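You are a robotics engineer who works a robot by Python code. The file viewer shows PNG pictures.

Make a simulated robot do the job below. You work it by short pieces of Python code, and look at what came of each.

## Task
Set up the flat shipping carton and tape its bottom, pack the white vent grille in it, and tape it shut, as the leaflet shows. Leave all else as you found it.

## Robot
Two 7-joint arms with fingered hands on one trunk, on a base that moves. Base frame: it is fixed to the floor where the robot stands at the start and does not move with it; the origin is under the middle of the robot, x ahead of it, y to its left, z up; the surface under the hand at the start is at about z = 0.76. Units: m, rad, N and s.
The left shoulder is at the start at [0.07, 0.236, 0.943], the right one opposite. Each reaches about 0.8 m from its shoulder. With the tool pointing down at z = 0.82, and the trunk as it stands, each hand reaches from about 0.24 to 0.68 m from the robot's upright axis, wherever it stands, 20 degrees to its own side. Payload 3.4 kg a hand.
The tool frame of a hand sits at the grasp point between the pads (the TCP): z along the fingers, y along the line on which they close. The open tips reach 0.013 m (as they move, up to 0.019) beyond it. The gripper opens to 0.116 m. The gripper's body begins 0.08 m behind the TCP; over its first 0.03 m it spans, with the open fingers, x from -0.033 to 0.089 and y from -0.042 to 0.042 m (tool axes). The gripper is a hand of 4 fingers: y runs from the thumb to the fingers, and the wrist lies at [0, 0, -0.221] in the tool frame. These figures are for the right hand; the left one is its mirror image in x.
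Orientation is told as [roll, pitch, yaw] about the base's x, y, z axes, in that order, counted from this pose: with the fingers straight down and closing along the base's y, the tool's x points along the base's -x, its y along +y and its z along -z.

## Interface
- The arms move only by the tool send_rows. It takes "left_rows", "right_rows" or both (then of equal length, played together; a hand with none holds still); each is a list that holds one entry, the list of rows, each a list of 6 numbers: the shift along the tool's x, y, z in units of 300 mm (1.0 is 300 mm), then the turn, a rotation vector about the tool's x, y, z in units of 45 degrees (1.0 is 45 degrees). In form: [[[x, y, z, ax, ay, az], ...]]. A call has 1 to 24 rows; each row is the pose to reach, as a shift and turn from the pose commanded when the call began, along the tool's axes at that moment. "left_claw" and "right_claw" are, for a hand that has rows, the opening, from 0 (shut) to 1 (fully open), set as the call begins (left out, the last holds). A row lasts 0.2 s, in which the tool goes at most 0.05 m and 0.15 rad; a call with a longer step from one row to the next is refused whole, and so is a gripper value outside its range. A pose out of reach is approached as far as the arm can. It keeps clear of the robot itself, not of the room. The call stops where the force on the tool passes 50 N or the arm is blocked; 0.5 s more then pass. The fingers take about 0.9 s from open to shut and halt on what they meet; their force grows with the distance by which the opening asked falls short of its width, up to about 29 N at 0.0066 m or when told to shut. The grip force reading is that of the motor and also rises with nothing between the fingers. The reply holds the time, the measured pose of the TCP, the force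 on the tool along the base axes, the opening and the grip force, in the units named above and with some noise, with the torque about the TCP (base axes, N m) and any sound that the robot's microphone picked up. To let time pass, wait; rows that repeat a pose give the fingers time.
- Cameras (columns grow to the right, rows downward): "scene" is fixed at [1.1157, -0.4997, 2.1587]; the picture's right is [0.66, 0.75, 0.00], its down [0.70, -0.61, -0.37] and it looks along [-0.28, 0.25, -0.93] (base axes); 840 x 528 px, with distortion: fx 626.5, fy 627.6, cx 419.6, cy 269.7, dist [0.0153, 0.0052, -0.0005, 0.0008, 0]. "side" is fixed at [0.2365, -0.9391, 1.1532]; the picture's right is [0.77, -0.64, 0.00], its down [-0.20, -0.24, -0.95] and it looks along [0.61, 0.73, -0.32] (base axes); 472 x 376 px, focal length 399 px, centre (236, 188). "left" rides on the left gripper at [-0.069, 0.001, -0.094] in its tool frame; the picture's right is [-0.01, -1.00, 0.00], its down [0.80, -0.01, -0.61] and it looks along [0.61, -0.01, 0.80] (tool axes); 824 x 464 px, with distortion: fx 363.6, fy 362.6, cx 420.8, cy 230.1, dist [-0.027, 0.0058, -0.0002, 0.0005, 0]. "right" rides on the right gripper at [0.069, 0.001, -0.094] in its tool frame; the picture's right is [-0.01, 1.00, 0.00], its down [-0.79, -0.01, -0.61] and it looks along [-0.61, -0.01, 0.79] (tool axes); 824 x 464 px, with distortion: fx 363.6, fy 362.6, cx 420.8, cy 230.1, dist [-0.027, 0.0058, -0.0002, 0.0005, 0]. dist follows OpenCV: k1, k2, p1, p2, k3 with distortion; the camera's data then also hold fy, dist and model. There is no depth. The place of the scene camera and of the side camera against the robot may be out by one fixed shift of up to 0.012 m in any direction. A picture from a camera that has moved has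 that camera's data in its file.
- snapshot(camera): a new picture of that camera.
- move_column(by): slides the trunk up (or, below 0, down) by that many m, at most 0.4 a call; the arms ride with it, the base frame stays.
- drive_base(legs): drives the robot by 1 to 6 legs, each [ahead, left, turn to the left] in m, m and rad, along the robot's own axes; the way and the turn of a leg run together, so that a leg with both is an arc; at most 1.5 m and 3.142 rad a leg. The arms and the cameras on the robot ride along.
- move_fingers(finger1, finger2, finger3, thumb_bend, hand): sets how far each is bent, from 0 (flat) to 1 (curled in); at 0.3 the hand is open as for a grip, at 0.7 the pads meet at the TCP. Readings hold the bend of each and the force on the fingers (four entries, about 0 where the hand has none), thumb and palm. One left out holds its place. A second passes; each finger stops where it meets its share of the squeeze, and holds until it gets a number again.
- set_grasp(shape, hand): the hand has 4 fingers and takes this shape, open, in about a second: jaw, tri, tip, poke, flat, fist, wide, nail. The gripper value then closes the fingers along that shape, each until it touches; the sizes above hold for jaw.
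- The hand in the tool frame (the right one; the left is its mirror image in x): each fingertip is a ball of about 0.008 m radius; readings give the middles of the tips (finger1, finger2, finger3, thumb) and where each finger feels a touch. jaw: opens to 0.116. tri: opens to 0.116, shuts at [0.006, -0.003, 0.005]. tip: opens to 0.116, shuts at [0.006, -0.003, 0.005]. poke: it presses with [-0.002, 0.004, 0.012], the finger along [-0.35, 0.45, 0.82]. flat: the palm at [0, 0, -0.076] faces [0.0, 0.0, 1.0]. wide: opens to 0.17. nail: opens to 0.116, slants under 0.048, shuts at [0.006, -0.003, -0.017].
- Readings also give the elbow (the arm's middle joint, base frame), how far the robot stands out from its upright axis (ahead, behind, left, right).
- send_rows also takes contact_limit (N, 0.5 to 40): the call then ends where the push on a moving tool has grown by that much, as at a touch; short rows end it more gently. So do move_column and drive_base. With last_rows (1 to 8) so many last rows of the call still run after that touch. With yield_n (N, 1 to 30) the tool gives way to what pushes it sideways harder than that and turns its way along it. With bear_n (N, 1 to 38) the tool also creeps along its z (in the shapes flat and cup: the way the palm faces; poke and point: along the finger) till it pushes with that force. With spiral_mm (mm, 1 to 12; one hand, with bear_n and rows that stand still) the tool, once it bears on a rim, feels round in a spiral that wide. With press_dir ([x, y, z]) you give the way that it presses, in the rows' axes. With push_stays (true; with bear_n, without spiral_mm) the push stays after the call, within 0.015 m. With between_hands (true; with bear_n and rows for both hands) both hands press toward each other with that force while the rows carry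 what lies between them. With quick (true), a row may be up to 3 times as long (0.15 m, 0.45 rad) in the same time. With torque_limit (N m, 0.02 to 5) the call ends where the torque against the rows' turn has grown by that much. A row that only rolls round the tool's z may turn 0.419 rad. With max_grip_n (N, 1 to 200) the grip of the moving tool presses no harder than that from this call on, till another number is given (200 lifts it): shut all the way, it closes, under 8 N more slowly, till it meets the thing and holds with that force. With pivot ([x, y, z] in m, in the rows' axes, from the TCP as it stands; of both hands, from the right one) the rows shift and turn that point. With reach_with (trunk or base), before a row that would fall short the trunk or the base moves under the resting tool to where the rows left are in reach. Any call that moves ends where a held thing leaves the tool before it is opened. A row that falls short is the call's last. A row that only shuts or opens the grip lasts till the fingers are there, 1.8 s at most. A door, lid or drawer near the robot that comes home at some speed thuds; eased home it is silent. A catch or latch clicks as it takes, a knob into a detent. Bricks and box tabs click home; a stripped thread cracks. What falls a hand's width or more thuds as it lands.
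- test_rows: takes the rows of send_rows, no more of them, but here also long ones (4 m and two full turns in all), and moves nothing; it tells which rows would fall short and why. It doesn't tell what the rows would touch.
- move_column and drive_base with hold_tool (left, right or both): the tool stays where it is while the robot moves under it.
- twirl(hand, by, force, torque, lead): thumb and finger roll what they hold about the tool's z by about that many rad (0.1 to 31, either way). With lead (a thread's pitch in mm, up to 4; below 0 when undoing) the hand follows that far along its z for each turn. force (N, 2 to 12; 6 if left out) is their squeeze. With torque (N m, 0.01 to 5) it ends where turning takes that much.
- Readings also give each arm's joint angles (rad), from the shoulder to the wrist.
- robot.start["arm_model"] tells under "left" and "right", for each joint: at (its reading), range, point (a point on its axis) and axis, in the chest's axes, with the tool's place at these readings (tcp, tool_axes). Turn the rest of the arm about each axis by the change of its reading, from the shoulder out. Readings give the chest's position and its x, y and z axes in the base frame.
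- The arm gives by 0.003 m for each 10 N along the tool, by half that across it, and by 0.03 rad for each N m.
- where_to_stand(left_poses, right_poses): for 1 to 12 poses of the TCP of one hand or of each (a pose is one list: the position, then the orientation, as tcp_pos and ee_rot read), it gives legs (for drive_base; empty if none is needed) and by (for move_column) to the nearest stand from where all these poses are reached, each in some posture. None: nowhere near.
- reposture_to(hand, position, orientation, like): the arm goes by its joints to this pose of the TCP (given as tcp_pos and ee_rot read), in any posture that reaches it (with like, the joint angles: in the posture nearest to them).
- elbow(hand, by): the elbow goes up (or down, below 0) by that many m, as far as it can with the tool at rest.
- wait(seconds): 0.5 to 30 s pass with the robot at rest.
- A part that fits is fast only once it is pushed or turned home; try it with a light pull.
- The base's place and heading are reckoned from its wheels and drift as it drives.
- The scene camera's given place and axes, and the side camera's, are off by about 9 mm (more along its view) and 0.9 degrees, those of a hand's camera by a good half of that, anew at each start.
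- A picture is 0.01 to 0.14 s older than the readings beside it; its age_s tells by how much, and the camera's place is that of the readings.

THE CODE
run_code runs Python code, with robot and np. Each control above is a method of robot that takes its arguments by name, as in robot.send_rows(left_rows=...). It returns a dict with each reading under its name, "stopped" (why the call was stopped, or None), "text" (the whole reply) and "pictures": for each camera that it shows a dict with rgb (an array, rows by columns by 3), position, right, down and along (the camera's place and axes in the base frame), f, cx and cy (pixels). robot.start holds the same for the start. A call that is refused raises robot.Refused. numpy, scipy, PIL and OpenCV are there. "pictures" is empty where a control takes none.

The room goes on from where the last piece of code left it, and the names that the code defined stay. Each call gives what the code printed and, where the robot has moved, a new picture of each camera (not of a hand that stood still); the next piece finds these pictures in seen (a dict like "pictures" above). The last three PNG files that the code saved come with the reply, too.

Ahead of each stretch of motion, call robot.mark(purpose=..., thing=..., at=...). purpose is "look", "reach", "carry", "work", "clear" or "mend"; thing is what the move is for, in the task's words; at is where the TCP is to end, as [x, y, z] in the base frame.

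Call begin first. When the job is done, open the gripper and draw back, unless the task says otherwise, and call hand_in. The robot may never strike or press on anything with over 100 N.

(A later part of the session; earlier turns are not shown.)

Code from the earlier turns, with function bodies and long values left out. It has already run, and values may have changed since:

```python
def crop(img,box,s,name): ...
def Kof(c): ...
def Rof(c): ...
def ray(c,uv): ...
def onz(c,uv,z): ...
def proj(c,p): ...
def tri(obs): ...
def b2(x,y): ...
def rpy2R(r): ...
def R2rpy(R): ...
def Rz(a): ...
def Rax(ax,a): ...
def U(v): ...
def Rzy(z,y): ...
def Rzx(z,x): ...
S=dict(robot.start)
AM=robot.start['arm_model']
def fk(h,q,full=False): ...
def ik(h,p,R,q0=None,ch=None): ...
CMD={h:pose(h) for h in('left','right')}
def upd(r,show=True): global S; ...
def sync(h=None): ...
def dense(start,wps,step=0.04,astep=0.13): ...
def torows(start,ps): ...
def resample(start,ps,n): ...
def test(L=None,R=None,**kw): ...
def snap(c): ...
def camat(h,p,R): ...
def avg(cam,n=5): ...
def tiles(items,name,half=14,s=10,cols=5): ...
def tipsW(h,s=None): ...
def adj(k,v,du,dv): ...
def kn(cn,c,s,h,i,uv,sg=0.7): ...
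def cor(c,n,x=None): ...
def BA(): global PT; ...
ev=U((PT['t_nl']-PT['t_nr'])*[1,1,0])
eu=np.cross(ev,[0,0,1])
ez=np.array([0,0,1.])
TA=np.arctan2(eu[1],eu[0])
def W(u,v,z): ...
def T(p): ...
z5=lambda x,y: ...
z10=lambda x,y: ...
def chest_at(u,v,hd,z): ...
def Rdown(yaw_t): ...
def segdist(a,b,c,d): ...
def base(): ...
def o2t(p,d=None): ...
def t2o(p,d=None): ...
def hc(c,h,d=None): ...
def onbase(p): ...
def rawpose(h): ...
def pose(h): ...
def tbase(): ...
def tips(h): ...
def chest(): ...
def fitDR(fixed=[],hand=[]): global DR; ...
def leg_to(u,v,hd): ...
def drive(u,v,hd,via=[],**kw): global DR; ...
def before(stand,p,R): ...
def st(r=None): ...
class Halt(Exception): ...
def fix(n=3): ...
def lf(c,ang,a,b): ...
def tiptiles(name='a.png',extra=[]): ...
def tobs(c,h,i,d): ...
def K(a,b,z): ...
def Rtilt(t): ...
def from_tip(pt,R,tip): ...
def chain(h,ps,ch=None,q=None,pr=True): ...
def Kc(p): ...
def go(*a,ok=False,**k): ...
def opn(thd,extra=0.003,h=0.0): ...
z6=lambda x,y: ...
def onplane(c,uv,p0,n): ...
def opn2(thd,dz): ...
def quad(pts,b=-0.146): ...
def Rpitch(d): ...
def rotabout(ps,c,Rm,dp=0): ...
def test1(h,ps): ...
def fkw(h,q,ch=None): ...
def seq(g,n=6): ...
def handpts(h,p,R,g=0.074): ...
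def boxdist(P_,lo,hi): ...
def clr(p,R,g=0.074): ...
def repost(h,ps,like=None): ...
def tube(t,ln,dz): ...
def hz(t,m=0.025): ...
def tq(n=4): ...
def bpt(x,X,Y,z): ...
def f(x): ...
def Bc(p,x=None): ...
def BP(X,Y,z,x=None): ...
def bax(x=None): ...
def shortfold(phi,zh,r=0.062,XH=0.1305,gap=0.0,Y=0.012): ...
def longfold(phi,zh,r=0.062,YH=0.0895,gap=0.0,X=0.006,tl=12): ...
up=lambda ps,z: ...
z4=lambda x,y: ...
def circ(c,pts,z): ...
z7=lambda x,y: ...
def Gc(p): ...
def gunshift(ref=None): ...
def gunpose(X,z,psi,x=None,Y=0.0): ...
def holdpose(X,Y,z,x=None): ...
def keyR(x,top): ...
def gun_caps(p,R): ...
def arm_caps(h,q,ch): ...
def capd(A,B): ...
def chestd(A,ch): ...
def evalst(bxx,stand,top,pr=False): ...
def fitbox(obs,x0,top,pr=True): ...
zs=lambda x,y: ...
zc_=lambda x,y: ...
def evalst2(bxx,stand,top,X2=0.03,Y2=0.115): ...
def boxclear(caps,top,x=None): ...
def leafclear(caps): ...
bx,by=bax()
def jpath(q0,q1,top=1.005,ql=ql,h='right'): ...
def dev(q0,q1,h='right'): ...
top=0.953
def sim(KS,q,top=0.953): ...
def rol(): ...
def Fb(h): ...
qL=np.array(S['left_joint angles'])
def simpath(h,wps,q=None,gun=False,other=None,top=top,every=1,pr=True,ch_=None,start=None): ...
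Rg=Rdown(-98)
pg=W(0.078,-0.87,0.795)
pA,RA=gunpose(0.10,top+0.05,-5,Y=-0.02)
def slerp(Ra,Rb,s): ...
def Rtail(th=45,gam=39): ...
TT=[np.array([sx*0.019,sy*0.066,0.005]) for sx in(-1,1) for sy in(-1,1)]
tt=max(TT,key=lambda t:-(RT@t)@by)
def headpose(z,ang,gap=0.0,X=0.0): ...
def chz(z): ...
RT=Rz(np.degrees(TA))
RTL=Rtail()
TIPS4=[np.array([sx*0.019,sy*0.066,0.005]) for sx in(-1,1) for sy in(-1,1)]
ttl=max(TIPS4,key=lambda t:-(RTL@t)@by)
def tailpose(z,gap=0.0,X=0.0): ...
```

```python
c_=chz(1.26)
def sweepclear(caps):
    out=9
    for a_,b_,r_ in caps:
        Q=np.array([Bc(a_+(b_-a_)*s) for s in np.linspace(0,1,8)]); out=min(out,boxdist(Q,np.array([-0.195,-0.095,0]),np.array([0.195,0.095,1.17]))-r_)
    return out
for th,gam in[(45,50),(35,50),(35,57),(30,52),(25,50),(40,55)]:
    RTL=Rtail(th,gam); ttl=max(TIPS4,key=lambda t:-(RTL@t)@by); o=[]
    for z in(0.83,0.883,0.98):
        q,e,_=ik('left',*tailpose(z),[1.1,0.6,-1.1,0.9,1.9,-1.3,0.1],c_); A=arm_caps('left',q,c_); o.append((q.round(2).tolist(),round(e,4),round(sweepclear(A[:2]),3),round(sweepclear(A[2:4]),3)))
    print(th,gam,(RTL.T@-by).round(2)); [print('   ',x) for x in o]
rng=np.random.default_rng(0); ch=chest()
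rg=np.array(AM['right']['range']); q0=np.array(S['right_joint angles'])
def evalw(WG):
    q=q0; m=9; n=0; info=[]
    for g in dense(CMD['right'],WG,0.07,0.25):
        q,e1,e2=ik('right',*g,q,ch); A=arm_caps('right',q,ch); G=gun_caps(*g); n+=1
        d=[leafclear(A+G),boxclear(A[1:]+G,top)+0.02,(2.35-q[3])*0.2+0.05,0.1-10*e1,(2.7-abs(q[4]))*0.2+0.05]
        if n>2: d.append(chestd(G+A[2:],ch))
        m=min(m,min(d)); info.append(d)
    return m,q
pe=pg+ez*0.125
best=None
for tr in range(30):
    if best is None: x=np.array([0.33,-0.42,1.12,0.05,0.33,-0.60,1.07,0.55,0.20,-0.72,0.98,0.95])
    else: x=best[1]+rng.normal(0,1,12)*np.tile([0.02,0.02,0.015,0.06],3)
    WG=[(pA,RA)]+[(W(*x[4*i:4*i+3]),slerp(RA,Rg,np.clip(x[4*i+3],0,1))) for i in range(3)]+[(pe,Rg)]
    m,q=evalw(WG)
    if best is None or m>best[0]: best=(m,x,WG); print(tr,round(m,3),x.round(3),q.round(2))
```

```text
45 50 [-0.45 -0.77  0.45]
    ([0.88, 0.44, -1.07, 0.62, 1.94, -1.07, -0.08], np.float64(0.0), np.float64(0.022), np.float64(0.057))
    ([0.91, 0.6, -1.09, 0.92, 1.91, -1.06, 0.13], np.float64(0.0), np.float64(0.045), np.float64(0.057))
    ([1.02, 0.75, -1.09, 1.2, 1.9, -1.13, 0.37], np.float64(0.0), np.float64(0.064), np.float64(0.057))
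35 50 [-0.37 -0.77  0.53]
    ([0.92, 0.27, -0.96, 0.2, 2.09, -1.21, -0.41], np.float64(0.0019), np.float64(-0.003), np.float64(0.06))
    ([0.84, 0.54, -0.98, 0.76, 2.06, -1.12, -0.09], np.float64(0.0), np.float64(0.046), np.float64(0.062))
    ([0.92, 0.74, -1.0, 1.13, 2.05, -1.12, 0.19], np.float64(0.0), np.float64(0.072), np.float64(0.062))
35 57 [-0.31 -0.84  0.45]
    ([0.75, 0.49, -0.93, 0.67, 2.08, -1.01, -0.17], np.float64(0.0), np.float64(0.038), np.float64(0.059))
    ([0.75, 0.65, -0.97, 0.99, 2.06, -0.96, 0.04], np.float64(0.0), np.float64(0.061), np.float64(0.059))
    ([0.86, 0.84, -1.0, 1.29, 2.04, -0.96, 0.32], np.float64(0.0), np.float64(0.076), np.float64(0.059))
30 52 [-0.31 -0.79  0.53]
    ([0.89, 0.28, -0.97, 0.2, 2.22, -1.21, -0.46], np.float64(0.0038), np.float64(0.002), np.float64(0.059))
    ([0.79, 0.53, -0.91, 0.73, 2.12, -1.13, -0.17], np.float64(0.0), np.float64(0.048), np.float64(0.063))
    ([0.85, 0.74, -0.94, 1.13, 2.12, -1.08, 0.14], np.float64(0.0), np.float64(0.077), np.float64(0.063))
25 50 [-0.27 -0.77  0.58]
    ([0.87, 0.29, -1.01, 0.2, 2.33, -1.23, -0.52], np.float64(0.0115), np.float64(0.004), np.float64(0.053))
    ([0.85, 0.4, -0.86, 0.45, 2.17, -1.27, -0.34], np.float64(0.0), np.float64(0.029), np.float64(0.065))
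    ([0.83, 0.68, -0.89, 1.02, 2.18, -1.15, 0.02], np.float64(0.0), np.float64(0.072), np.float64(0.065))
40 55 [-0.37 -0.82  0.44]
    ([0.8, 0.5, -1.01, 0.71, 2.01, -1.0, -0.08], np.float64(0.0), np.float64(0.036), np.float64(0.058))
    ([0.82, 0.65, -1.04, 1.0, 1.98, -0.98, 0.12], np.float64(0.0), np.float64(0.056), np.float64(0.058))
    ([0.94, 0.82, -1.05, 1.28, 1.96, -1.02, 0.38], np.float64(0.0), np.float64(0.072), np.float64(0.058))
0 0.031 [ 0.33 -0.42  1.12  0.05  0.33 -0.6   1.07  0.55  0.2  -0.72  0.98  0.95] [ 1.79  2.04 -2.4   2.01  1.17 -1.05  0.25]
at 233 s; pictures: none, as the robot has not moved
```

```python
RTL=Rtail(37,56); ttl=max(TIPS4,key=lambda t:-(RTL@t)@by)
WG=best[2]
pl,Rl=CMD['left']
pre=tailpose(0.883+0.085,gap=0.04)
WL=[(pl+ez*0.02+by*0.02,Rl),(0.5*(pl+pre[0])+by*0.045+ez*0.04,slerp(Rl,RTL,0.3)),pre]
ol=simpath('left',WL,every=2)
o=simpath('right',WG,gun=True,other=arm_caps('left',ol[3][0],ch))
t=test(L=WL,R=WG)
```

```text
0 [ 0.375 -0.207  0.982] [ 1.18  0.63 -1.44  1.42  1.27 -1.42 -1.46] 0.0 leaf/box/chest/other [0.516 0.036 0.314 9.   ]
2 [ 0.394 -0.196  0.987] [ 1.18  0.58 -1.38  1.21  1.38 -1.46 -1.43] 0.0 leaf/box/chest/other [0.527 0.048 0.331 9.   ]
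4 [ 0.412 -0.186  0.992] [ 1.2   0.5  -1.33  0.97  1.47 -1.5  -1.42] 0.0 leaf/box/chest/other [0.541 0.066 0.35  9.   ]
6 [ 0.431 -0.175  0.997] [ 1.23  0.38 -1.29  0.64  1.54 -1.54 -1.43] 0.0 leaf/box/chest/other [0.559 0.088 0.371 9.   ]
8 [ 0.442 -0.171  0.996] [ 1.28  0.2  -1.23  0.2   1.58 -1.56 -1.48] 0.0024 leaf/box/chest/other [0.572 0.102 0.381 9.   ]
10 [ 0.444 -0.173  0.99 ] [ 1.25  0.23 -1.15  0.2   1.61 -1.55 -1.3 ] 0.0065 leaf/box/chest/other [0.578 0.106 0.381 9.   ]
12 [ 0.447 -0.176  0.985] [ 1.21  0.25 -1.06  0.2   1.64 -1.53 -1.12] 0.0086 leaf/box/chest/other [0.587 0.109 0.386 9.   ]
14 [ 0.45  -0.178  0.979] [ 1.17  0.28 -0.97  0.2   1.66 -1.5  -0.95] 0.0088 leaf/box/chest/other [0.597 0.098 0.395 9.   ]
16 [ 0.453 -0.18   0.973] [ 1.13  0.29 -0.88  0.2   1.69 -1.46 -0.78] 0.0071 leaf/box/chest/other [0.608 0.088 0.407 9.   ]
18 [ 0.455 -0.183  0.967] [ 1.08  0.31 -0.8   0.2   1.72 -1.42 -0.61] 0.0037 leaf/box/chest/other [0.616 0.079 0.407 9.   ]
20 [ 0.458 -0.185  0.962] [ 1.1   0.26 -0.74  0.05  1.76 -1.37 -0.51] 0.0005 leaf/box/chest/other [0.607 0.072 0.409 9.   ]
22 [ 0.461 -0.187  0.956] [ 1.06  0.27 -0.71  0.05  1.82 -1.31 -0.35] 0.0068 leaf/box/chest/other [0.599 0.068 0.415 9.   ]
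0 [ 0.169 -0.213  1.107] [ 0.18  0.33 -1.37  2.03  2.1   0.55 -0.68] 0.0 leaf/box/chest/other [ 0.285  0.023 -0.007 -0.018]
1 [ 0.188 -0.24   1.113] [ 0.2   0.42 -1.32  2.1   2.18  0.51 -0.64] 0.0 leaf/box/chest/other [0.278 0.011 0.009 0.009]
2 [ 0.208 -0.267  1.12 ] [ 0.22  0.51 -1.26  2.15  2.25  0.46 -0.58] 0.0 leaf/box/chest/other [0.273 0.013 0.028 0.046]
3 [ 0.227 -0.294  1.126] [ 0.24  0.59 -1.19  2.19  2.31  0.41 -0.51] 0.0 leaf/box/chest/other [0.272 0.02  0.047 0.086]
4 [ 0.247 -0.319  1.125] [ 0.28  0.68 -1.15  2.2   2.37  0.36 -0.47] 0.0 leaf/box/chest/other [0.27  0.019 0.069 0.091]
5 [ 0.268 -0.344  1.124] [ 0.31  0.76 -1.1   2.19  2.41  0.29 -0.42] 0.0 leaf/box/chest/other [0.26  0.017 0.09  0.09 ]
6 [ 0.289 -0.369  1.123] [ 0.33  0.82 -1.05  2.16  2.45  0.22 -0.38] 0.0 leaf/box/chest/other [0.244 0.016 0.111 0.094]
7 [ 0.309 -0.395  1.121] [ 0.35  0.88 -1.    2.13  2.48  0.14 -0.34] 0.0 leaf/box/chest/other [0.225 0.015 0.134 0.103]
8 [ 0.33 -0.42  1.12] [ 0.36  0.92 -0.95  2.08  2.51  0.05 -0.31] 0.0 leaf/box/chest/other [0.203 0.013 0.159 0.118]
9 [ 0.33  -0.446  1.113] [ 0.6   1.08 -1.16  2.11  2.62  0.06 -0.28] 0.0 leaf/box/chest/other [0.195 0.007 0.172 0.138]
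10 [ 0.33  -0.471  1.106] [ 0.95  1.19 -1.5   2.12  2.74  0.05 -0.27] 0.0 leaf/box/chest/other [0.187 0.02  0.186 0.159]
11 [ 0.33  -0.497  1.099] [ 1.43  1.23 -1.96  2.12  2.8   0.01 -0.23] 0.0 leaf/box/chest/other [0.182 0.047 0.202 0.182]
12 [ 0.33  -0.523  1.091] [ 1.85  1.19 -2.37  2.1   2.8  -0.05 -0.14] 0.0 leaf/box/chest/other [0.177 0.073 0.219 0.192]
13 [ 0.33  -0.549  1.084] [ 2.04  1.17 -2.55  2.07  2.39 -0.14  0.3 ] 0.0 leaf/box/chest/other [0.156 0.081 0.235 0.203]
14 [ 0.33  -0.574  1.077] [ 2.08  1.19 -2.55  2.04  2.13 -0.29  0.54] 0.0 leaf/box/chest/other [0.12  0.087 0.25  0.209]
15 [ 0.33 -0.6   1.07] [ 2.11  1.19 -2.55  1.99  2.05 -0.43  0.59] 0.0 leaf/box/chest/other [0.085 0.098 0.256 0.209]
16 [ 0.304 -0.624  1.052] [ 2.12  1.27 -2.55  2.03  1.84 -0.57  0.71] 0.0 leaf/box/chest/other [0.055 0.111 0.24  0.217]
17 [ 0.278 -0.648  1.034] [ 2.11  1.33 -2.55  2.07  1.69 -0.7   0.78] 0.0 leaf/box/chest/other [0.041 0.132 0.229 0.235]
18 [ 0.252 -0.672  1.016] [ 2.1   1.38 -2.55  2.1   1.56 -0.82  0.81] 0.0 leaf/box/chest/other [0.049 0.119 0.21  0.26 ]
19 [ 0.226 -0.696  0.998] [ 2.06  1.42 -2.55  2.13  1.45 -0.93  0.84] 0.0 leaf/box/chest/other [0.052 0.124 0.198 0.294]
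20 [ 0.2  -0.72  0.98] [ 2.02  1.45 -2.55  2.14  1.34 -1.03  0.86] 0.0 leaf/box/chest/other [0.046 0.147 0.195 0.333]
21 [ 0.18  -0.745  0.97 ] [ 2.    1.59 -2.55  2.15  1.28 -1.07  0.77] 0.0 leaf/box/chest/other [0.04  0.177 0.188 0.367]
22 [ 0.159 -0.77   0.96 ] [ 1.97  1.73 -2.52  2.15  1.22 -1.11  0.66] 0.0 leaf/box/chest/other [0.04  0.209 0.187 0.401]
23 [ 0.139 -0.795  0.95 ] [ 1.93  1.84 -2.49  2.13  1.19 -1.12  0.55] 0.0 leaf/box/chest/other [0.05  0.241 0.191 0.435]
24 [ 0.119 -0.82   0.94 ] [ 1.88  1.93 -2.46  2.11  1.16 -1.12  0.45] 0.0 leaf/box/chest/other [0.066 0.274 0.201 0.47 ]
25 [ 0.098 -0.845  0.93 ] [ 1.84  2.   -2.43  2.07  1.16 -1.1   0.35] 0.0 leaf/box/chest/other [0.077 0.307 0.216 0.504]
26 [ 0.078 -0.87   0.92 ] [ 1.81  2.06 -2.42  2.01  1.16 -1.07  0.25] 0.0 leaf/box/chest/other [0.088 0.339 0.234 0.538]
left hand would fall short: row 10, 11, 12, 13, 14, 15, 16, 17, 18, 19, 20, 21, 22, 23, 24 (row 10: the arm is stretched; short by 0.004 m and 0.122 rad; another posture of the arm reaches the last pose; with reach_with the robot looks for a place from which the rows are in reach)
left fingertips at the last pose, as now bent (base frame): [[0.96, 0.358, 0.968], [0.949, 0.378, 0.938], [0.881, 0.338, 0.938], [0.893, 0.319, 0.969]]
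right fingertips at the last pose, as now bent (base frame): [[0.764, -0.379, 0.915], [0.769, -0.417, 0.915], [0.657, -0.429, 0.915], [0.654, -0.391, 0.915]]
at 233 s; pictures: scene, side
```

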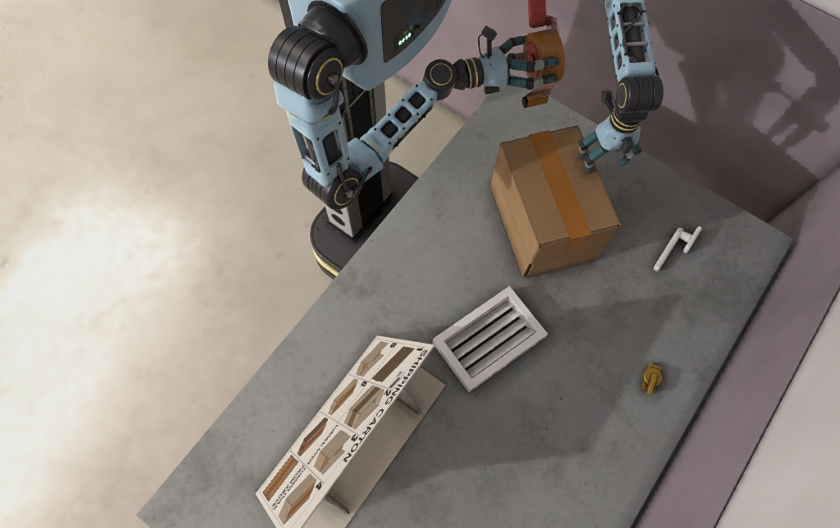

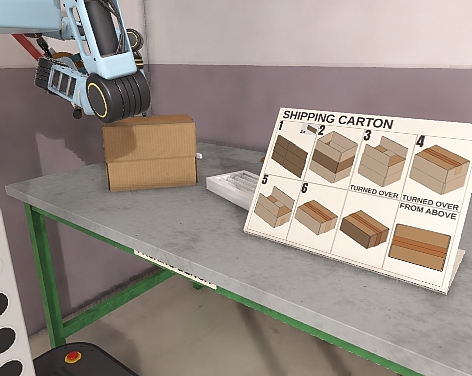

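```python
def mkT(th,gam,roll,yy):
    R=Rtail(th,gam); R=Rax(R[:,2],roll)@R
    tps=[np.array([sx*0.019,sy*yy,0.005]) for sx in(-1,1) for sy in(-1,1)]; d=sorted([(-(R@t)@by,i) for i,t in enumerate(tps)],reverse=True)
    return R,tps[d[0][1]],d[0][0]-d[1][0],min((R@(t-tps[d[0][1]]))[2] for t in tps)
for cz in(1.26,1.23):
  c_=chz(cz)
  for th,gam,roll,yy in[(37,56,0,0.066),(42,60,0,0.066),(37,56,-45,0.04),(37,56,45,0.04),(37,56,-55,0.04),(37,56,-90,0.03),(37,56,90,0.03)]:
    RTL,ttl,mg,low=mkT(th,gam,roll,yy); o=[]
    for z,gp in((0.83,0.012),(0.883,0.015),(0.98,0)):
        q,e,_=ik('left',*tailpose(z,gp),[1.1,0.6,-1.1,0.9,1.9,-1.3,0.1],c_); A=arm_caps('left',q,c_); o.append((q[[3,6]].round(2).tolist(),float(round(e,4)),float(round(sweepclear(A[:2]),3)),float(round(sweepclear(A[2:4]),3))))
    print(cz,th,gam,roll,'n',(RTL.T@-by).round(2),'margin',round(mg,3),'low',round(low,3),o)
```

```text
1.26 37 56 0 n [-0.34 -0.83  0.45] margin 0.013 low -0.03 [([0.55, -0.2], 0.0, 0.035, 0.071), ([0.89, 0.02], 0.0, 0.06, 0.074), ([1.28, 0.34], 0.0, 0.075, 0.059)]
1.26 42 60 0 n [-0.33 -0.87  0.37] margin 0.013 low -0.028 [([0.82, 0.05], 0.0, 0.047, 0.067), ([1.05, 0.23], 0.0, 0.065, 0.07), ([1.39, 0.53], 0.0, 0.071, 0.055)]
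1.26 37 56 -45 n [ 0.35 -0.82  0.45] margin 0.013 low -0.045 [([0.86, 0.7], 0.0, 0.051, 0.049), ([1.09, 0.87], 0.0, 0.065, 0.052), ([1.43, 1.17], 0.0, 0.071, 0.037)]
1.26 37 56 45 n [-0.82 -0.35  0.45] margin 0.028 low -0.021 [([0.97, -0.73], 0.0, 0.043, 0.012), ([1.16, -0.56], 0.0, 0.055, 0.015), ([1.47, -0.27], 0.0, 0.06, -0.0)]
1.26 37 56 -55 n [ 0.49 -0.75  0.45] margin 0.018 low -0.052 [([0.85, 0.85], 0.0, 0.053, 0.049), ([1.09, 1.02], 0.0, 0.067, 0.052), ([1.44, 1.32], 0.0, 0.072, 0.037)]
1.26 37 56 -90 n [ 0.83 -0.34  0.45] margin 0.02 low -0.048 [([0.97, 1.44], 0.0, 0.057, 0.035), ([1.2, 1.59], 0.0, 0.07, 0.038), ([1.54, 1.9], 0.0, 0.068, 0.023)]
1.26 37 56 90 n [-0.83  0.34  0.45] margin 0.02 low -0.048 [([0.97, -1.61], 0.0, 0.051, 0.008), ([1.2, -1.43], 0.0, 0.064, 0.011), ([1.54, -1.13], 0.0, 0.063, -0.004)]
1.23 37 56 0 n [-0.34 -0.83  0.45] margin 0.013 low -0.03 [([0.78, -0.05], 0.0, 0.051, 0.071), ([1.01, 0.12], 0.0, 0.069, 0.074), ([1.34, 0.41], 0.0, 0.077, 0.059)]
1.23 42 60 0 n [-0.33 -0.87  0.37] margin 0.013 low -0.028 [([0.98, 0.16], 0.0, 0.059, 0.067), ([1.16, 0.32], 0.0, 0.07, 0.07), ([1.44, 0.6], 0.0, 0.073, 0.055)]
1.23 37 56 -45 n [ 0.35 -0.82  0.45] margin 0.013 low -0.045 [([1.01, 0.8], 0.0, 0.059, 0.049), ([1.2, 0.95], 0.0, 0.071, 0.052), ([1.49, 1.24], 0.0, 0.072, 0.037)]
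1.23 37 56 45 n [-0.82 -0.35  0.45] margin 0.028 low -0.021 [([1.1, -0.63], 0.0, 0.049, 0.012), ([1.25, -0.48], 0.0, 0.059, 0.015), ([1.51, -0.2], 0.0, 0.062, -0.0)]
1.23 37 56 -55 n [ 0.49 -0.75  0.45] margin 0.018 low -0.052 [([1.01, 0.95], 0.0, 0.061, 0.049), ([1.2, 1.1], 0.0, 0.073, 0.052), ([1.5, 1.39], 0.0, 0.073, 0.037)]
1.23 37 56 -90 n [ 0.83 -0.34  0.45] margin 0.02 low -0.048 [([1.12, 1.53], 0.0, 0.065, 0.035), ([1.3, 1.68], 0.0, 0.073, 0.038), ([1.59, 1.98], 0.0, 0.069, 0.023)]
1.23 37 56 90 n [-0.83  0.34  0.45] margin 0.02 low -0.048 [([1.12, -1.5], 0.0, 0.058, 0.008), ([1.3, -1.34], 0.0, 0.067, 0.011), ([1.59, -1.06], 0.0, 0.065, -0.004)]
at 233 s; pictures: none, as the robot has not moved
```

```python
RTL,ttl,mg,low=mkT(40,58,10,0.066); print((RTL.T@-by).round(2),ttl,mg,low)
DZ=0.095
pl,Rl=CMD['left']
pre=tailpose(0.883+DZ,gap=0.018)
WL1=[(pl+ez*0.03+by*0.005,Rl,4)]
WL2=[(pl+ez*0.05+by*0.02-bx*0.01,slerp(Rl,RTL,0.3)),(pre[0]+ez*0.03,slerp(Rl,RTL,0.75)),pre]
WG=[(pA+ez*0.012,RA),(W(0.33,-0.42,1.135),slerp(RA,Rg,0.05)),(W(0.32,-0.585,1.09),slerp(RA,Rg,0.55)),(W(0.19,-0.71,1.0),slerp(RA,Rg,0.95)),(pg+ez*(DZ+0.03),Rg)]
ol=simpath('left',WL1+WL2,every=3)
low_=[min(Bc(g[0]+g[1]@t)[2] for t in TIPS4 if Bc(g[0]+g[1]@t)[1]<0.105) if any(Bc(g[0]+g[1]@t)[1]<0.105 for t in TIPS4) else 9 for g in dense(CMD['left'],WL1+WL2)]; print(np.round(low_,3))
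o=simpath('right',WG,gun=True,other=arm_caps('left',ol[3][0],ch),every=3)
t=test(L=WL1+WL2,R=WG)
```

```text
[-0.48 -0.78  0.41] [-0.019 -0.066  0.005] 0.01834308170181477 -0.028667447255948584
0 [ 0.364 -0.221  0.969] [ 1.15  0.62 -1.46  1.45  1.25 -1.4  -1.41] 0.0 leaf/box/chest/other [0.501 0.023 0.302 9.   ]
3 [ 0.366 -0.218  0.992] [ 1.19  0.64 -1.44  1.48  1.27 -1.44 -1.41] 0.0 leaf/box/chest/other [0.504 0.046 0.301 9.   ]
6 [ 0.375 -0.215  1.002] [ 1.17  0.62 -1.35  1.32  1.43 -1.48 -1.24] 0.0 leaf/box/chest/other [0.507 0.061 0.305 9.   ]
9 [ 0.383 -0.213  1.012] [ 1.15  0.61 -1.27  1.19  1.56 -1.49 -1.06] 0.0 leaf/box/chest/other [0.517 0.077 0.314 9.   ]
12 [ 0.405 -0.211  1.01 ] [ 1.13  0.56 -1.2   0.98  1.68 -1.47 -0.91] 0.0 leaf/box/chest/other [0.535 0.086 0.34  9.   ]
15 [ 0.428 -0.21   1.008] [ 1.1   0.52 -1.13  0.81  1.77 -1.42 -0.73] 0.0 leaf/box/chest/other [0.558 0.087 0.37  9.   ]
18 [ 0.45  -0.208  1.006] [ 1.07  0.5  -1.07  0.71  1.85 -1.34 -0.51] 0.0 leaf/box/chest/other [0.583 0.085 0.398 9.   ]
21 [ 0.45  -0.208  0.988] [ 0.93  0.61 -1.02  0.9   1.92 -1.14 -0.2 ] 0.0 leaf/box/chest/other [0.584 0.062 0.391 9.   ]
[0.964 0.972 0.98  0.987 0.994 1.    1.006 1.012 1.017 1.022 1.031 1.033 1.034 9.    9.    9.    9.    9.    9.    9.    9.    9.    9.    9.   ]
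0 [ 0.169 -0.213  1.11 ] [ 0.18  0.33 -1.37  2.04  2.12  0.55 -0.7 ] 0.0 leaf/box/chest/other [ 0.284  0.025 -0.008 -0.008]
3 [ 0.227 -0.294  1.138] [ 0.27  0.6  -1.2   2.22  2.38  0.45 -0.55] 0.0 leaf/box/chest/other [0.267 0.032 0.047 0.044]
6 [ 0.289 -0.369  1.136] [ 0.38  0.84 -1.07  2.2   2.54  0.25 -0.43] 0.0 leaf/box/chest/other [0.245 0.03  0.111 0.056]
9 [ 0.329 -0.444  1.129] [ 0.69  1.11 -1.22  2.15  2.74  0.09 -0.35] 0.0 leaf/box/chest/other [0.205 0.023 0.17  0.106]
12 [ 0.324 -0.514  1.109] [ 2.    1.17 -2.49  2.16  2.84 -0.01 -0.12] 0.0 leaf/box/chest/other [0.196 0.08  0.21  0.116]
15 [ 0.32  -0.585  1.09 ] [ 2.18  1.21 -2.55  2.07  1.93 -0.46  0.75] 0.0 leaf/box/chest/other [0.105 0.105 0.242 0.149]
18 [ 0.255 -0.647  1.045] [ 2.18  1.4  -2.55  2.17  1.59 -0.83  0.87] 0.0 leaf/box/chest/other [0.062 0.14  0.205 0.197]
21 [ 0.19 -0.71  1.  ] [ 2.08  1.52 -2.55  2.23  1.33 -1.12  0.89] 0.0 leaf/box/chest/other [0.064 0.15  0.174 0.277]
24 [ 0.134 -0.79   0.96 ] [ 1.96  1.89 -2.48  2.18  1.17 -1.19  0.55] 0.0 leaf/box/chest/other [0.059 0.241 0.179 0.381]
27 [ 0.078 -0.87   0.92 ] [ 1.85  2.08 -2.43  2.01  1.14 -1.09  0.23] 0.0 leaf/box/chest/other [0.088 0.339 0.234 0.487]
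every row is in reach
left fingertips at the last pose, as now bent (base frame): [[0.954, 0.331, 0.992], [0.947, 0.355, 0.964], [0.877, 0.32, 0.953], [0.884, 0.297, 0.982]]
right fingertips at the last pose, as now bent (base frame): [[0.764, -0.379, 0.915], [0.769, -0.417, 0.915], [0.657, -0.429, 0.915], [0.654, -0.391, 0.915]]
at 233 s; pictures: scene, side
```

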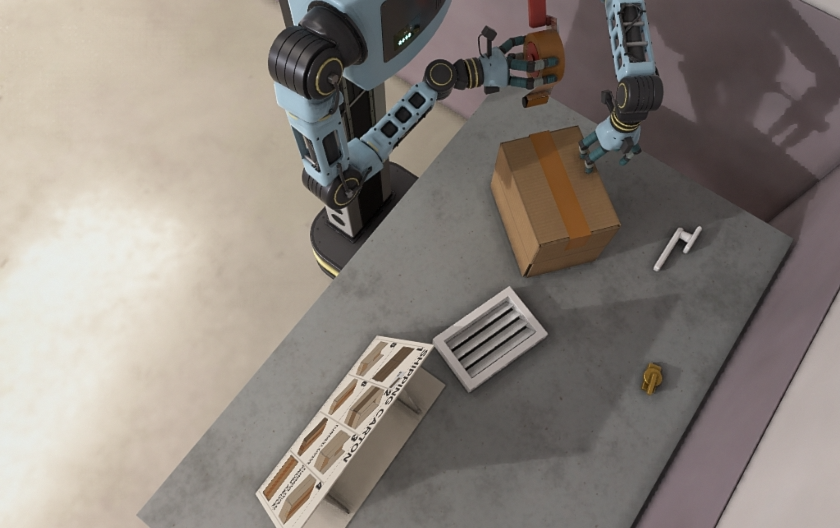

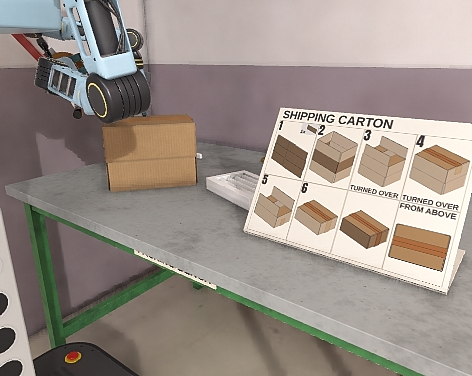

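```python
robot.mark(purpose='carry',thing='tape gun (set aside)',at=[float(x) for x in t2o(pg)])
r=go(L=[(pl+ez*0.03+by*0.008,Rl)],R=[gunpose(0.16,top+0.042,8,Y=0.008),WG[0]],show=False)
print(Fb('right'),Fb('left'),r.get('heard'))
r=go(L=WL2,R=WG[1:],lc=1.0); gunshift()
```

```text
[ 0.2 -0.1 -3.8] [-0.2  0.8  0. ] None
t 242.0 stopped: None chest z 1.3459
  left T [ 0.4507 -0.2088  0.9754] z [ 0.25 -0.73 -0.64] y [0.97 0.21 0.13] F [0.3 0.  0.2] Tq [0.01 0.02 0.05] gap 0.1149 gf 0.1 ff [0.0, 0.0, 0.1, 0.1, 0.1, 0.1] q [ 0.83  0.69 -1.    1.04  1.95 -0.97  0.03]
  right T [ 0.0803 -0.8752  0.9188] z [ 0.    0.01 -1.  ] y [ 0.99 -0.14  0.  ] F [ 1.3  0.3 -4.6] Tq [-0.08 -0.07  0.01] gap 0.096 gf 28.5 ff [34.7, 33.8, 35.1, 0.0, 33.5, 0.0] q [ 1.44  1.93 -2.18  2.01  1.26 -0.89  0.31]
  >> right_touch: [[0.0171, 0.0485, -0.0152], [-0.0177, 0.049, -0.0153], [-0.0167, -0.0502, -0.0156], [0.0179, -0.0506, -0.0159]]
  >> left joints allow a turn about the tool's z of: [2.967, -3.142]
  >> right joints allow a turn about the tool's z of: [2.793, -3.316]
gun shift px [(-3, -2, 0.76), (-4, 1, 0.68)]
at 242 s; pictures: scene, right, left, side
```

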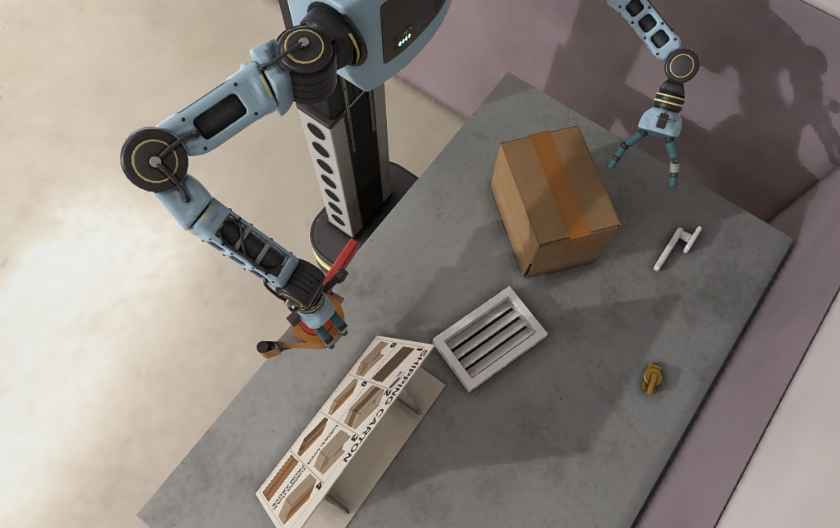

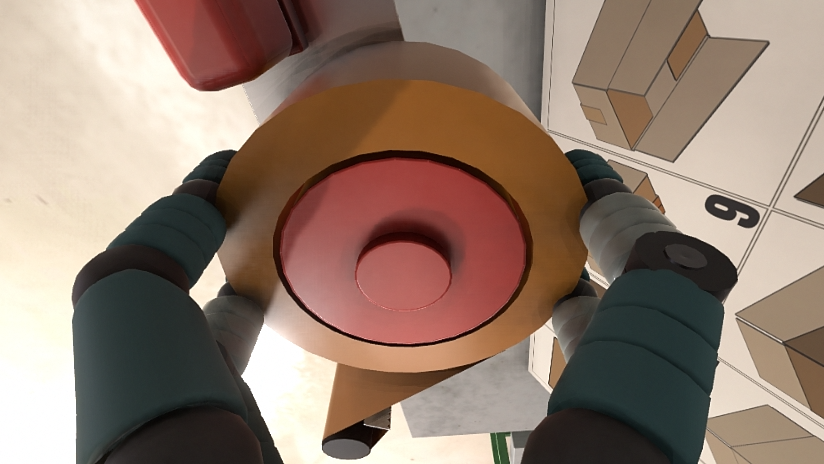

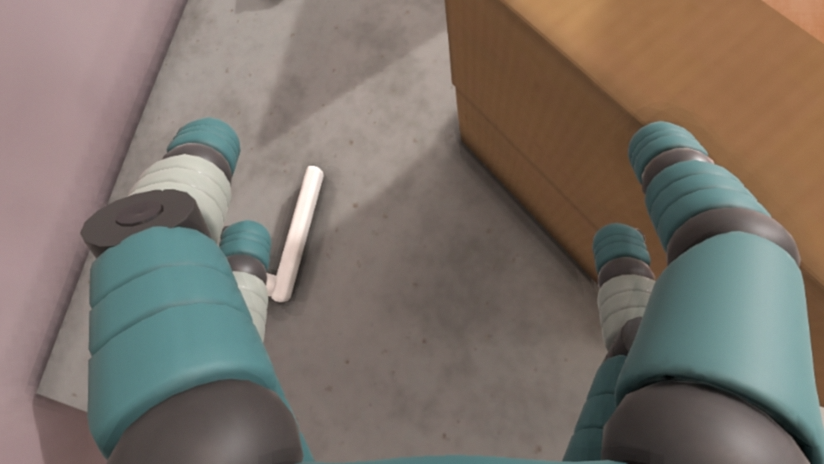

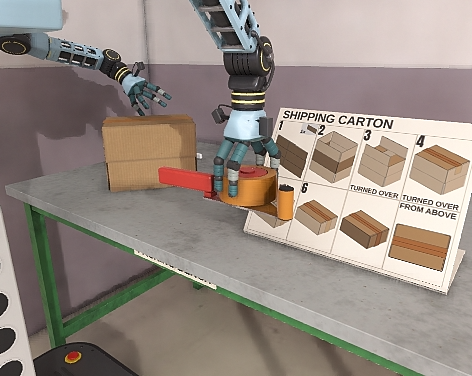

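```python
r=upd(robot.move_column(by=-DZ),False); sync(); st(r)
assert not r['stopped']
r=go(R=[(pg+ez*0.008,Rg,1)],show=False); print(T(pose('right')[0]),S['right_contact_force'])
r=go(R=[(pg-ez*0.006,Rg,4)],contact_limit=4.0,ok=True); gunshift()
```

```text
t 243.8 stopped: None chest z 1.2508
  left T [ 0.4504 -0.2089  0.8814] z [ 0.25 -0.73 -0.64] y [0.97 0.21 0.13] F [-1.5  0.7 -0.1] Tq [0.04 0.02 0.  ] gap 0.1149 gf 0.0 ff [0.0, 0.1, 0.0, 0.0, 0.1, 0.1] q [ 0.84  0.69 -1.03  1.03  1.97 -0.96  0.02]
  right T [ 0.0811 -0.8745  0.8249] z [ 0.    0.01 -1.  ] y [ 0.99 -0.14  0.  ] F [-0.2 -0.5 -4. ] Tq [-0.04 -0.03  0.02] gap 0.096 gf 29.3 ff [34.7, 33.8, 35.2, 0.0, 33.5, 0.1] q [ 1.45  1.92 -2.19  2.01  1.25 -0.89  0.31]
  >> right_touch: [[0.0172, 0.0491, -0.0156], [-0.0173, 0.0486, -0.016], [-0.0174, -0.051, -0.0158], [0.0186, -0.0515, -0.0165]]
[ 0.0771 -0.8683  0.8032] [0.2, -0.6, -3.8]
t 246.0 stopped: stopped in row 4 (right hand): the force on the tool changed by as much as was asked; the commanded pose now lies on the row's line, as far along as the tool got chest z 1.2523
  left T [ 0.4504 -0.2093  0.8811] z [ 0.24 -0.73 -0.64] y [0.97 0.21 0.13] F [-0.1 -0.5  0.5] Tq [0.02 0.02 0.04] gap 0.1149 gf 0.1 ff [0.0, 0.0, 0.1, 0.1, 0.0, 0.1] q [ 0.84  0.69 -1.03  1.03  1.97 -0.96  0.01]
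  right T [ 0.0778 -0.8704  0.7959] z [-0. -0. -1.] y [ 0.99 -0.14  0.  ] F [-0.3  0.5 -3. ] Tq [ 0.07 -0.02  0.02] gap 0.0959 gf 28.9 ff [34.5, 34.4, 34.9, 0.0, 34.1, 0.0] q [ 1.37  1.82 -2.24  1.95  1.22 -0.77  0.39]
  >> right_touch: [[0.0166, 0.0493, -0.0147], [-0.0178, 0.0492, -0.0155], [-0.0174, -0.0512, -0.016], [0.0176, -0.0516, -0.0162]]
  >> right joints allow a turn about the tool's z of: [2.618, -3.316]
  >> stopped in row 4 (right hand): the force on the tool changed by as much as was asked; the commanded pose now lies on the row's line, as far along as the tool got
gun shift px [(-3, -2, 0.76), (-3, 0, 0.73)]
at 246 s; pictures: scene, right, left, side
```

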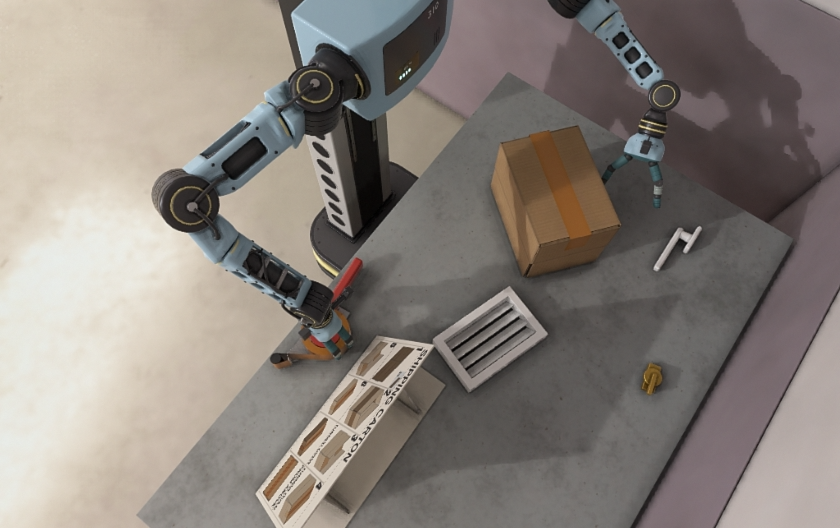

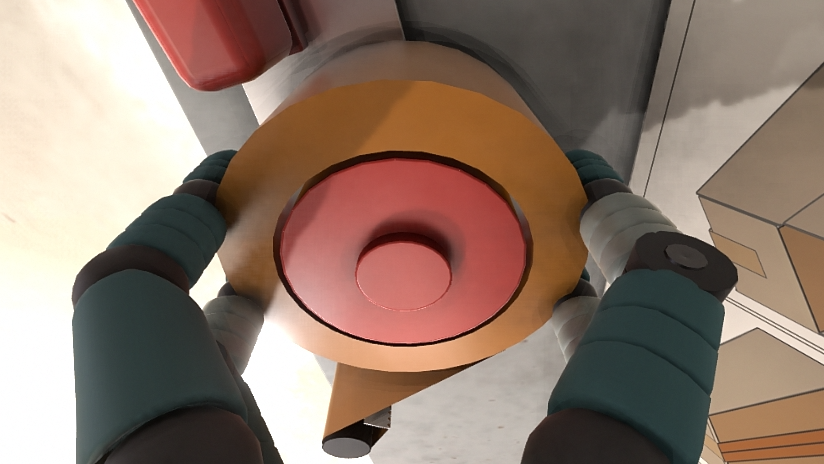

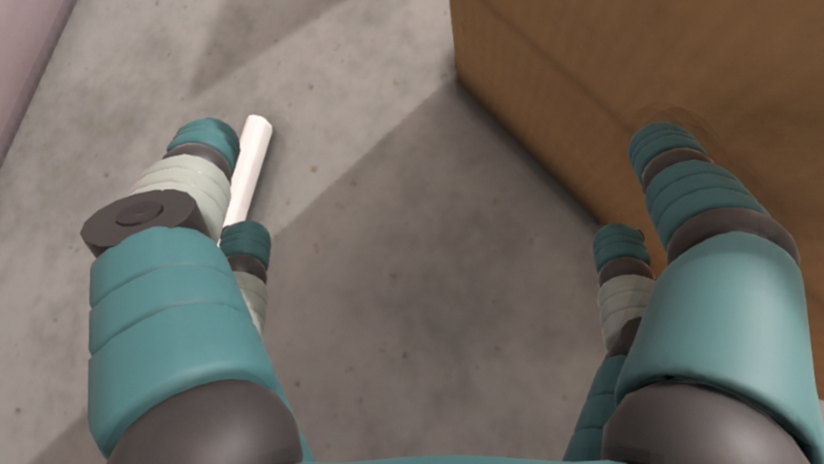

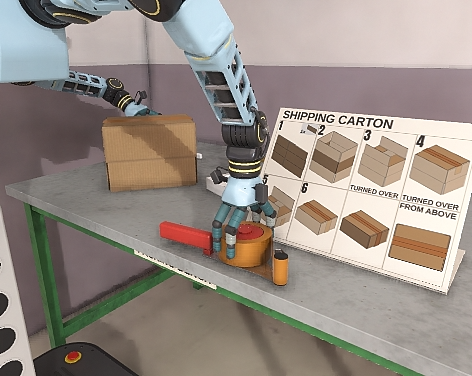

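```python
GPARK=pose('right'); VG1=avg('right',3)
ch=chest(); ZA=0.883
up=(GPARK[0]+ez*0.06,GPARK[1])
qa,_,_=ik('right',*up,np.array(S['right_joint angles']),ch)
hs=headpose(ZA,180,gap=0.025)
qb,e,_=ik('right',*hs,[0.44,0.81,-1.54,1.71,1.1,0.66,-2.0],ch); print(qa.round(2),qb.round(2),e)
def jway(h,qa,qb,pa,pb,n=8,lift=0.0):
    p0_,_,_=fkw(h,qa,ch); p1_,_,_=fkw(h,qb,ch); out=[]
    for s in np.linspace(0,1,n+1)[1:]:
        p,R,_=fkw(h,qa+(qb-qa)*s,ch); out.append((p+(pa[0]-p0_)*(1-s)+(pb[0]-p1_)*s+ez*lift*np.sin(np.pi*s),R))
    out[-1]=pb; return out
WJ=jway('right',qa,qb,up,hs,lift=0.04)
def hand_pts(p,R,h='right',yy=0.074):
    sx=1 if h=='right' else -1
    return np.array([p+R@np.array(v) for v in[(0.03,yy,0.01),(-0.03,yy,0.01),(0.03,-yy,0.01),(-0.03,-yy,0.01),(0.089*sx,0.015,-0.08),(0.089*sx,-0.015,-0.11),(0,0,-0.22)]])
for g in WJ:
    Q=hand_pts(*g); print(T(g[0]).round(3),'minz',Q[:,2].min().round(3),'box',round(boxdist(np.array([Bc(x) for x in Q]),np.array([-0.132,-0.092,0]),np.array([0.132,0.092,top])),3),'leaf',round(leafclear([(x,x+1e-4,0) for x in Q]),3))
```

```text
[ 1.38  1.99 -2.05  2.09  1.28 -0.97  0.3 ] [ 0.41  0.89 -1.55  1.79  1.09  0.68 -2.03] 6.637163426310002e-07
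[ 0.129 -0.851  0.858] minz 0.837 box 0.358 leaf 0.024
[ 0.176 -0.81   0.856] minz 0.824 box 0.294 leaf 0.022
[ 0.212 -0.752  0.853] minz 0.809 box 0.235 leaf 0.004
[ 0.236 -0.683  0.849] minz 0.795 box 0.163 leaf 0.062
[ 0.247 -0.609  0.849] minz 0.791 box 0.113 leaf 0.136
[ 0.248 -0.537  0.855] minz 0.799 box 0.077 leaf 0.162
[ 0.242 -0.476  0.866] minz 0.803 box 0.05 leaf 0.191
[ 0.232 -0.43   0.883] minz 0.794 box 0.027 leaf 0.228
at 246 s; pictures: none, as the robot has not moved
```

```python
PP=[(0.09,-0.84,0.885),(0.115,-0.78,0.90),(0.15,-0.71,0.905),(0.185,-0.64,0.905),(0.205,-0.575,0.90),(0.22,-0.52,0.895),(0.228,-0.47,0.888)]
WJ2=[(W(*p),g[1]) for p,g in zip(PP,WJ)]+[hs]
for g in WJ2:
    Q=hand_pts(*g); print(T(g[0]).round(3),'minz',Q[:,2].min().round(3),'box',round(boxdist(np.array([Bc(x) for x in Q]),np.array([-0.132,-0.092,0]),np.array([0.132,0.092,top])),3),'leaf',round(leafclear([(x,x+1e-4,0) for x in Q]),3))
o=simpath('right',[up]+WJ2,every=3)
# half turn: axis height needed
def need(a_):
    s,c=abs(np.sin(np.radians(a_))),np.cos(np.radians(a_)); return 0.76+0.1315*s+(0.123*c if c>0 else -0.07*c)
print([(a_,round(need(a_),3)) for a_ in range(0,181,15)])
FLIP=[(0,0.905),(8,0.93),(22,0.955),(45,0.968),(75,0.958),(105,0.945),(135,0.935),(160,0.905),(175,0.868),(180,0.845)]
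rows=torows(CMD['right'],[up]+WJ2+[headpose(z,180+a_) for a_,z in FLIP]+[headpose(0.83,360)])
print(len(rows)); print(robot.test_rows(right_rows=[rows[:9]])['text'])
```

```text
[ 0.09  -0.84   0.885] minz 0.865 box 0.369 leaf 0.064
[ 0.115 -0.78   0.9  ] minz 0.868 box 0.304 leaf 0.066
[ 0.15  -0.71   0.905] minz 0.861 box 0.232 leaf 0.069
[ 0.185 -0.64   0.905] minz 0.851 box 0.161 leaf 0.09
[ 0.205 -0.575  0.9  ] minz 0.841 box 0.114 leaf 0.161
[ 0.22  -0.52   0.895] minz 0.839 box 0.082 leaf 0.199
[ 0.228 -0.47   0.888] minz 0.825 box 0.054 leaf 0.212
[ 0.232 -0.43   0.883] minz 0.794 box 0.027 leaf 0.228
0 [ 0.078 -0.87   0.826] [ 1.38  1.91 -2.15  2.02  1.25 -0.87  0.34] 0.0 leaf/box/chest/other [0.057 0.396 0.27  9.   ]
3 [ 0.084 -0.855  0.87 ] [ 1.37  2.05 -2.02  2.18  1.25 -0.94  0.13] 0.0 leaf/box/chest/other [0.08  0.394 0.237 9.   ]
6 [ 0.096 -0.825  0.889] [ 1.35  2.12 -1.99  2.3   1.22 -0.87 -0.14] 0.0 leaf/box/chest/other [0.086 0.365 0.208 9.   ]
9 [ 0.115 -0.78   0.9  ] [ 1.34  2.11 -1.99  2.39  1.19 -0.78 -0.35] 0.0 leaf/box/chest/other [0.091 0.318 0.18  9.   ]
12 [ 0.141 -0.727  0.904] [ 1.34  2.02 -2.03  2.44  1.11 -0.66 -0.49] 0.0 leaf/box/chest/other [0.103 0.267 0.157 9.   ]
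15 [ 0.168 -0.675  0.905] [ 1.35  1.88 -2.08  2.44  1.01 -0.51 -0.58] 0.0 leaf/box/chest/other [0.089 0.22  0.146 9.   ]
18 [ 0.192 -0.618  0.903] [ 1.37  1.7  -2.18  2.4   0.76 -0.32 -0.56] 0.0 leaf/box/chest/other [0.1   0.176 0.144 9.   ]
21 [ 0.21  -0.557  0.898] [ 1.01  1.47 -1.93  2.29 -0.51 -0.16  0.43] 0.0 leaf/box/chest/other [0.144 0.135 0.128 9.   ]
24 [ 0.223 -0.503  0.893] [ 0.74  1.27 -1.76  2.14 -1.55 -0.31  1.15] 0.0 leaf/box/chest/other [0.159 0.1   0.12  9.   ]
27 [ 0.229 -0.457  0.886] [ 0.67  1.04 -1.79  1.94 -1.81 -0.59  1.13] 0.0 leaf/box/chest/other [0.163 0.066 0.125 9.   ]
[(0, np.float64(0.883)), (15, np.float64(0.913)), (30, np.float64(0.932)), (45, np.float64(0.94)), (60, np.float64(0.935)), (75, np.float64(0.919)), (90, np.float64(0.892)), (105, np.float64(0.905)), (120, np.float64(0.909)), (135, np.float64(0.902)), (150, np.float64(0.886)), (165, np.float64(0.862)), (180, np.float64(0.83))]
20
every row is in reach
right fingertips at the last pose, as now bent (base frame): [[0.705, 0.092, 0.865], [0.704, 0.093, 0.903], [0.805, 0.046, 0.903], [0.805, 0.045, 0.865]]
at 246 s; pictures: scene, side
```

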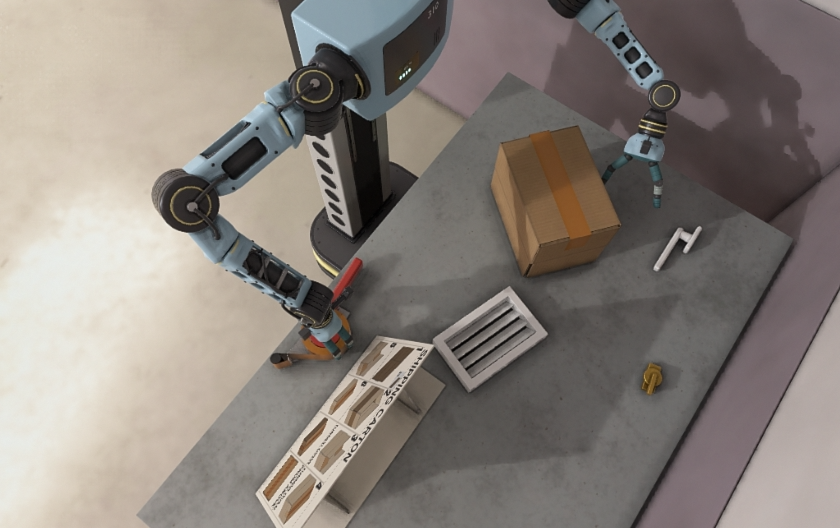

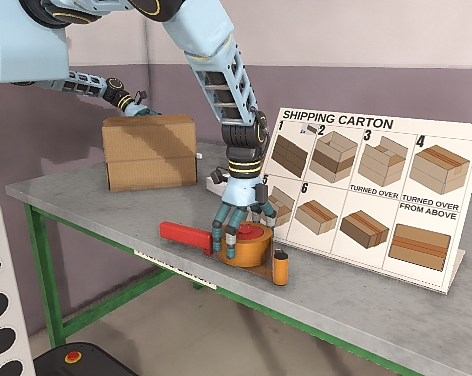

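```python
robot.mark(purpose='clear',thing='tape gun',at=[float(x) for x in t2o(up[0])])
r=go(R=[GPARK+(3,),up+(2,)],rc=0.76,show=False); print(S['right_finger_gap'],S['right_contact_force'])
robot.mark(purpose='reach',thing='carton (to turn it over)',at=[float(x) for x in t2o(hs[0])])
r=go(R=WJ2,rc=0.56,step=0.045,astep=0.145)
print([Bc(t).round(4) for t in tips('right')]); print([Bc(t).round(4) for t in tips('left')])
```

```text
0.1314 [0.1, 0.4, -0.2]
t 255.5 stopped: None chest z 1.252
  left T [ 0.4511 -0.2082  0.8807] z [ 0.25 -0.73 -0.64] y [0.97 0.21 0.14] F [ 0.1 -0.   0. ] Tq [0.02 0.03 0.  ] gap 0.1149 gf 0.1 ff [0.1, 0.0, 0.0, 0.0, 0.0, 0.0] q [ 0.84  0.69 -1.03  1.04  1.97 -0.96  0.02]
  right T [ 0.2316 -0.4261  0.8837] z [ 0.63  0.78 -0.  ] y [-0.78  0.63 -0.  ] F [ 0.8 -0.3  0.1] Tq [ 0.03  0.   -0.04] gap 0.0952 gf 0.0 ff [0.1, 0.0, 0.0, 0.1, 0.0, 0.1] q [ 0.56  0.89 -1.72  1.8  -1.93 -0.75  1.05]
  >> right joints allow a turn about the tool's z of: [1.92, -4.538]
[array([ 0.058 , -0.1217,  0.8641]), array([ 0.0582, -0.1221,  0.9033]), array([-0.0527, -0.122 ,  0.9026]), array([-0.0528, -0.1232,  0.8652])]
[array([-0.0825,  0.2199,  0.9011]), array([-0.0659,  0.2386,  0.872 ]), array([0.0162, 0.136 , 0.8536]), array([0.0005, 0.1183, 0.8828])]
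at 256 s; pictures: scene, right, side
```

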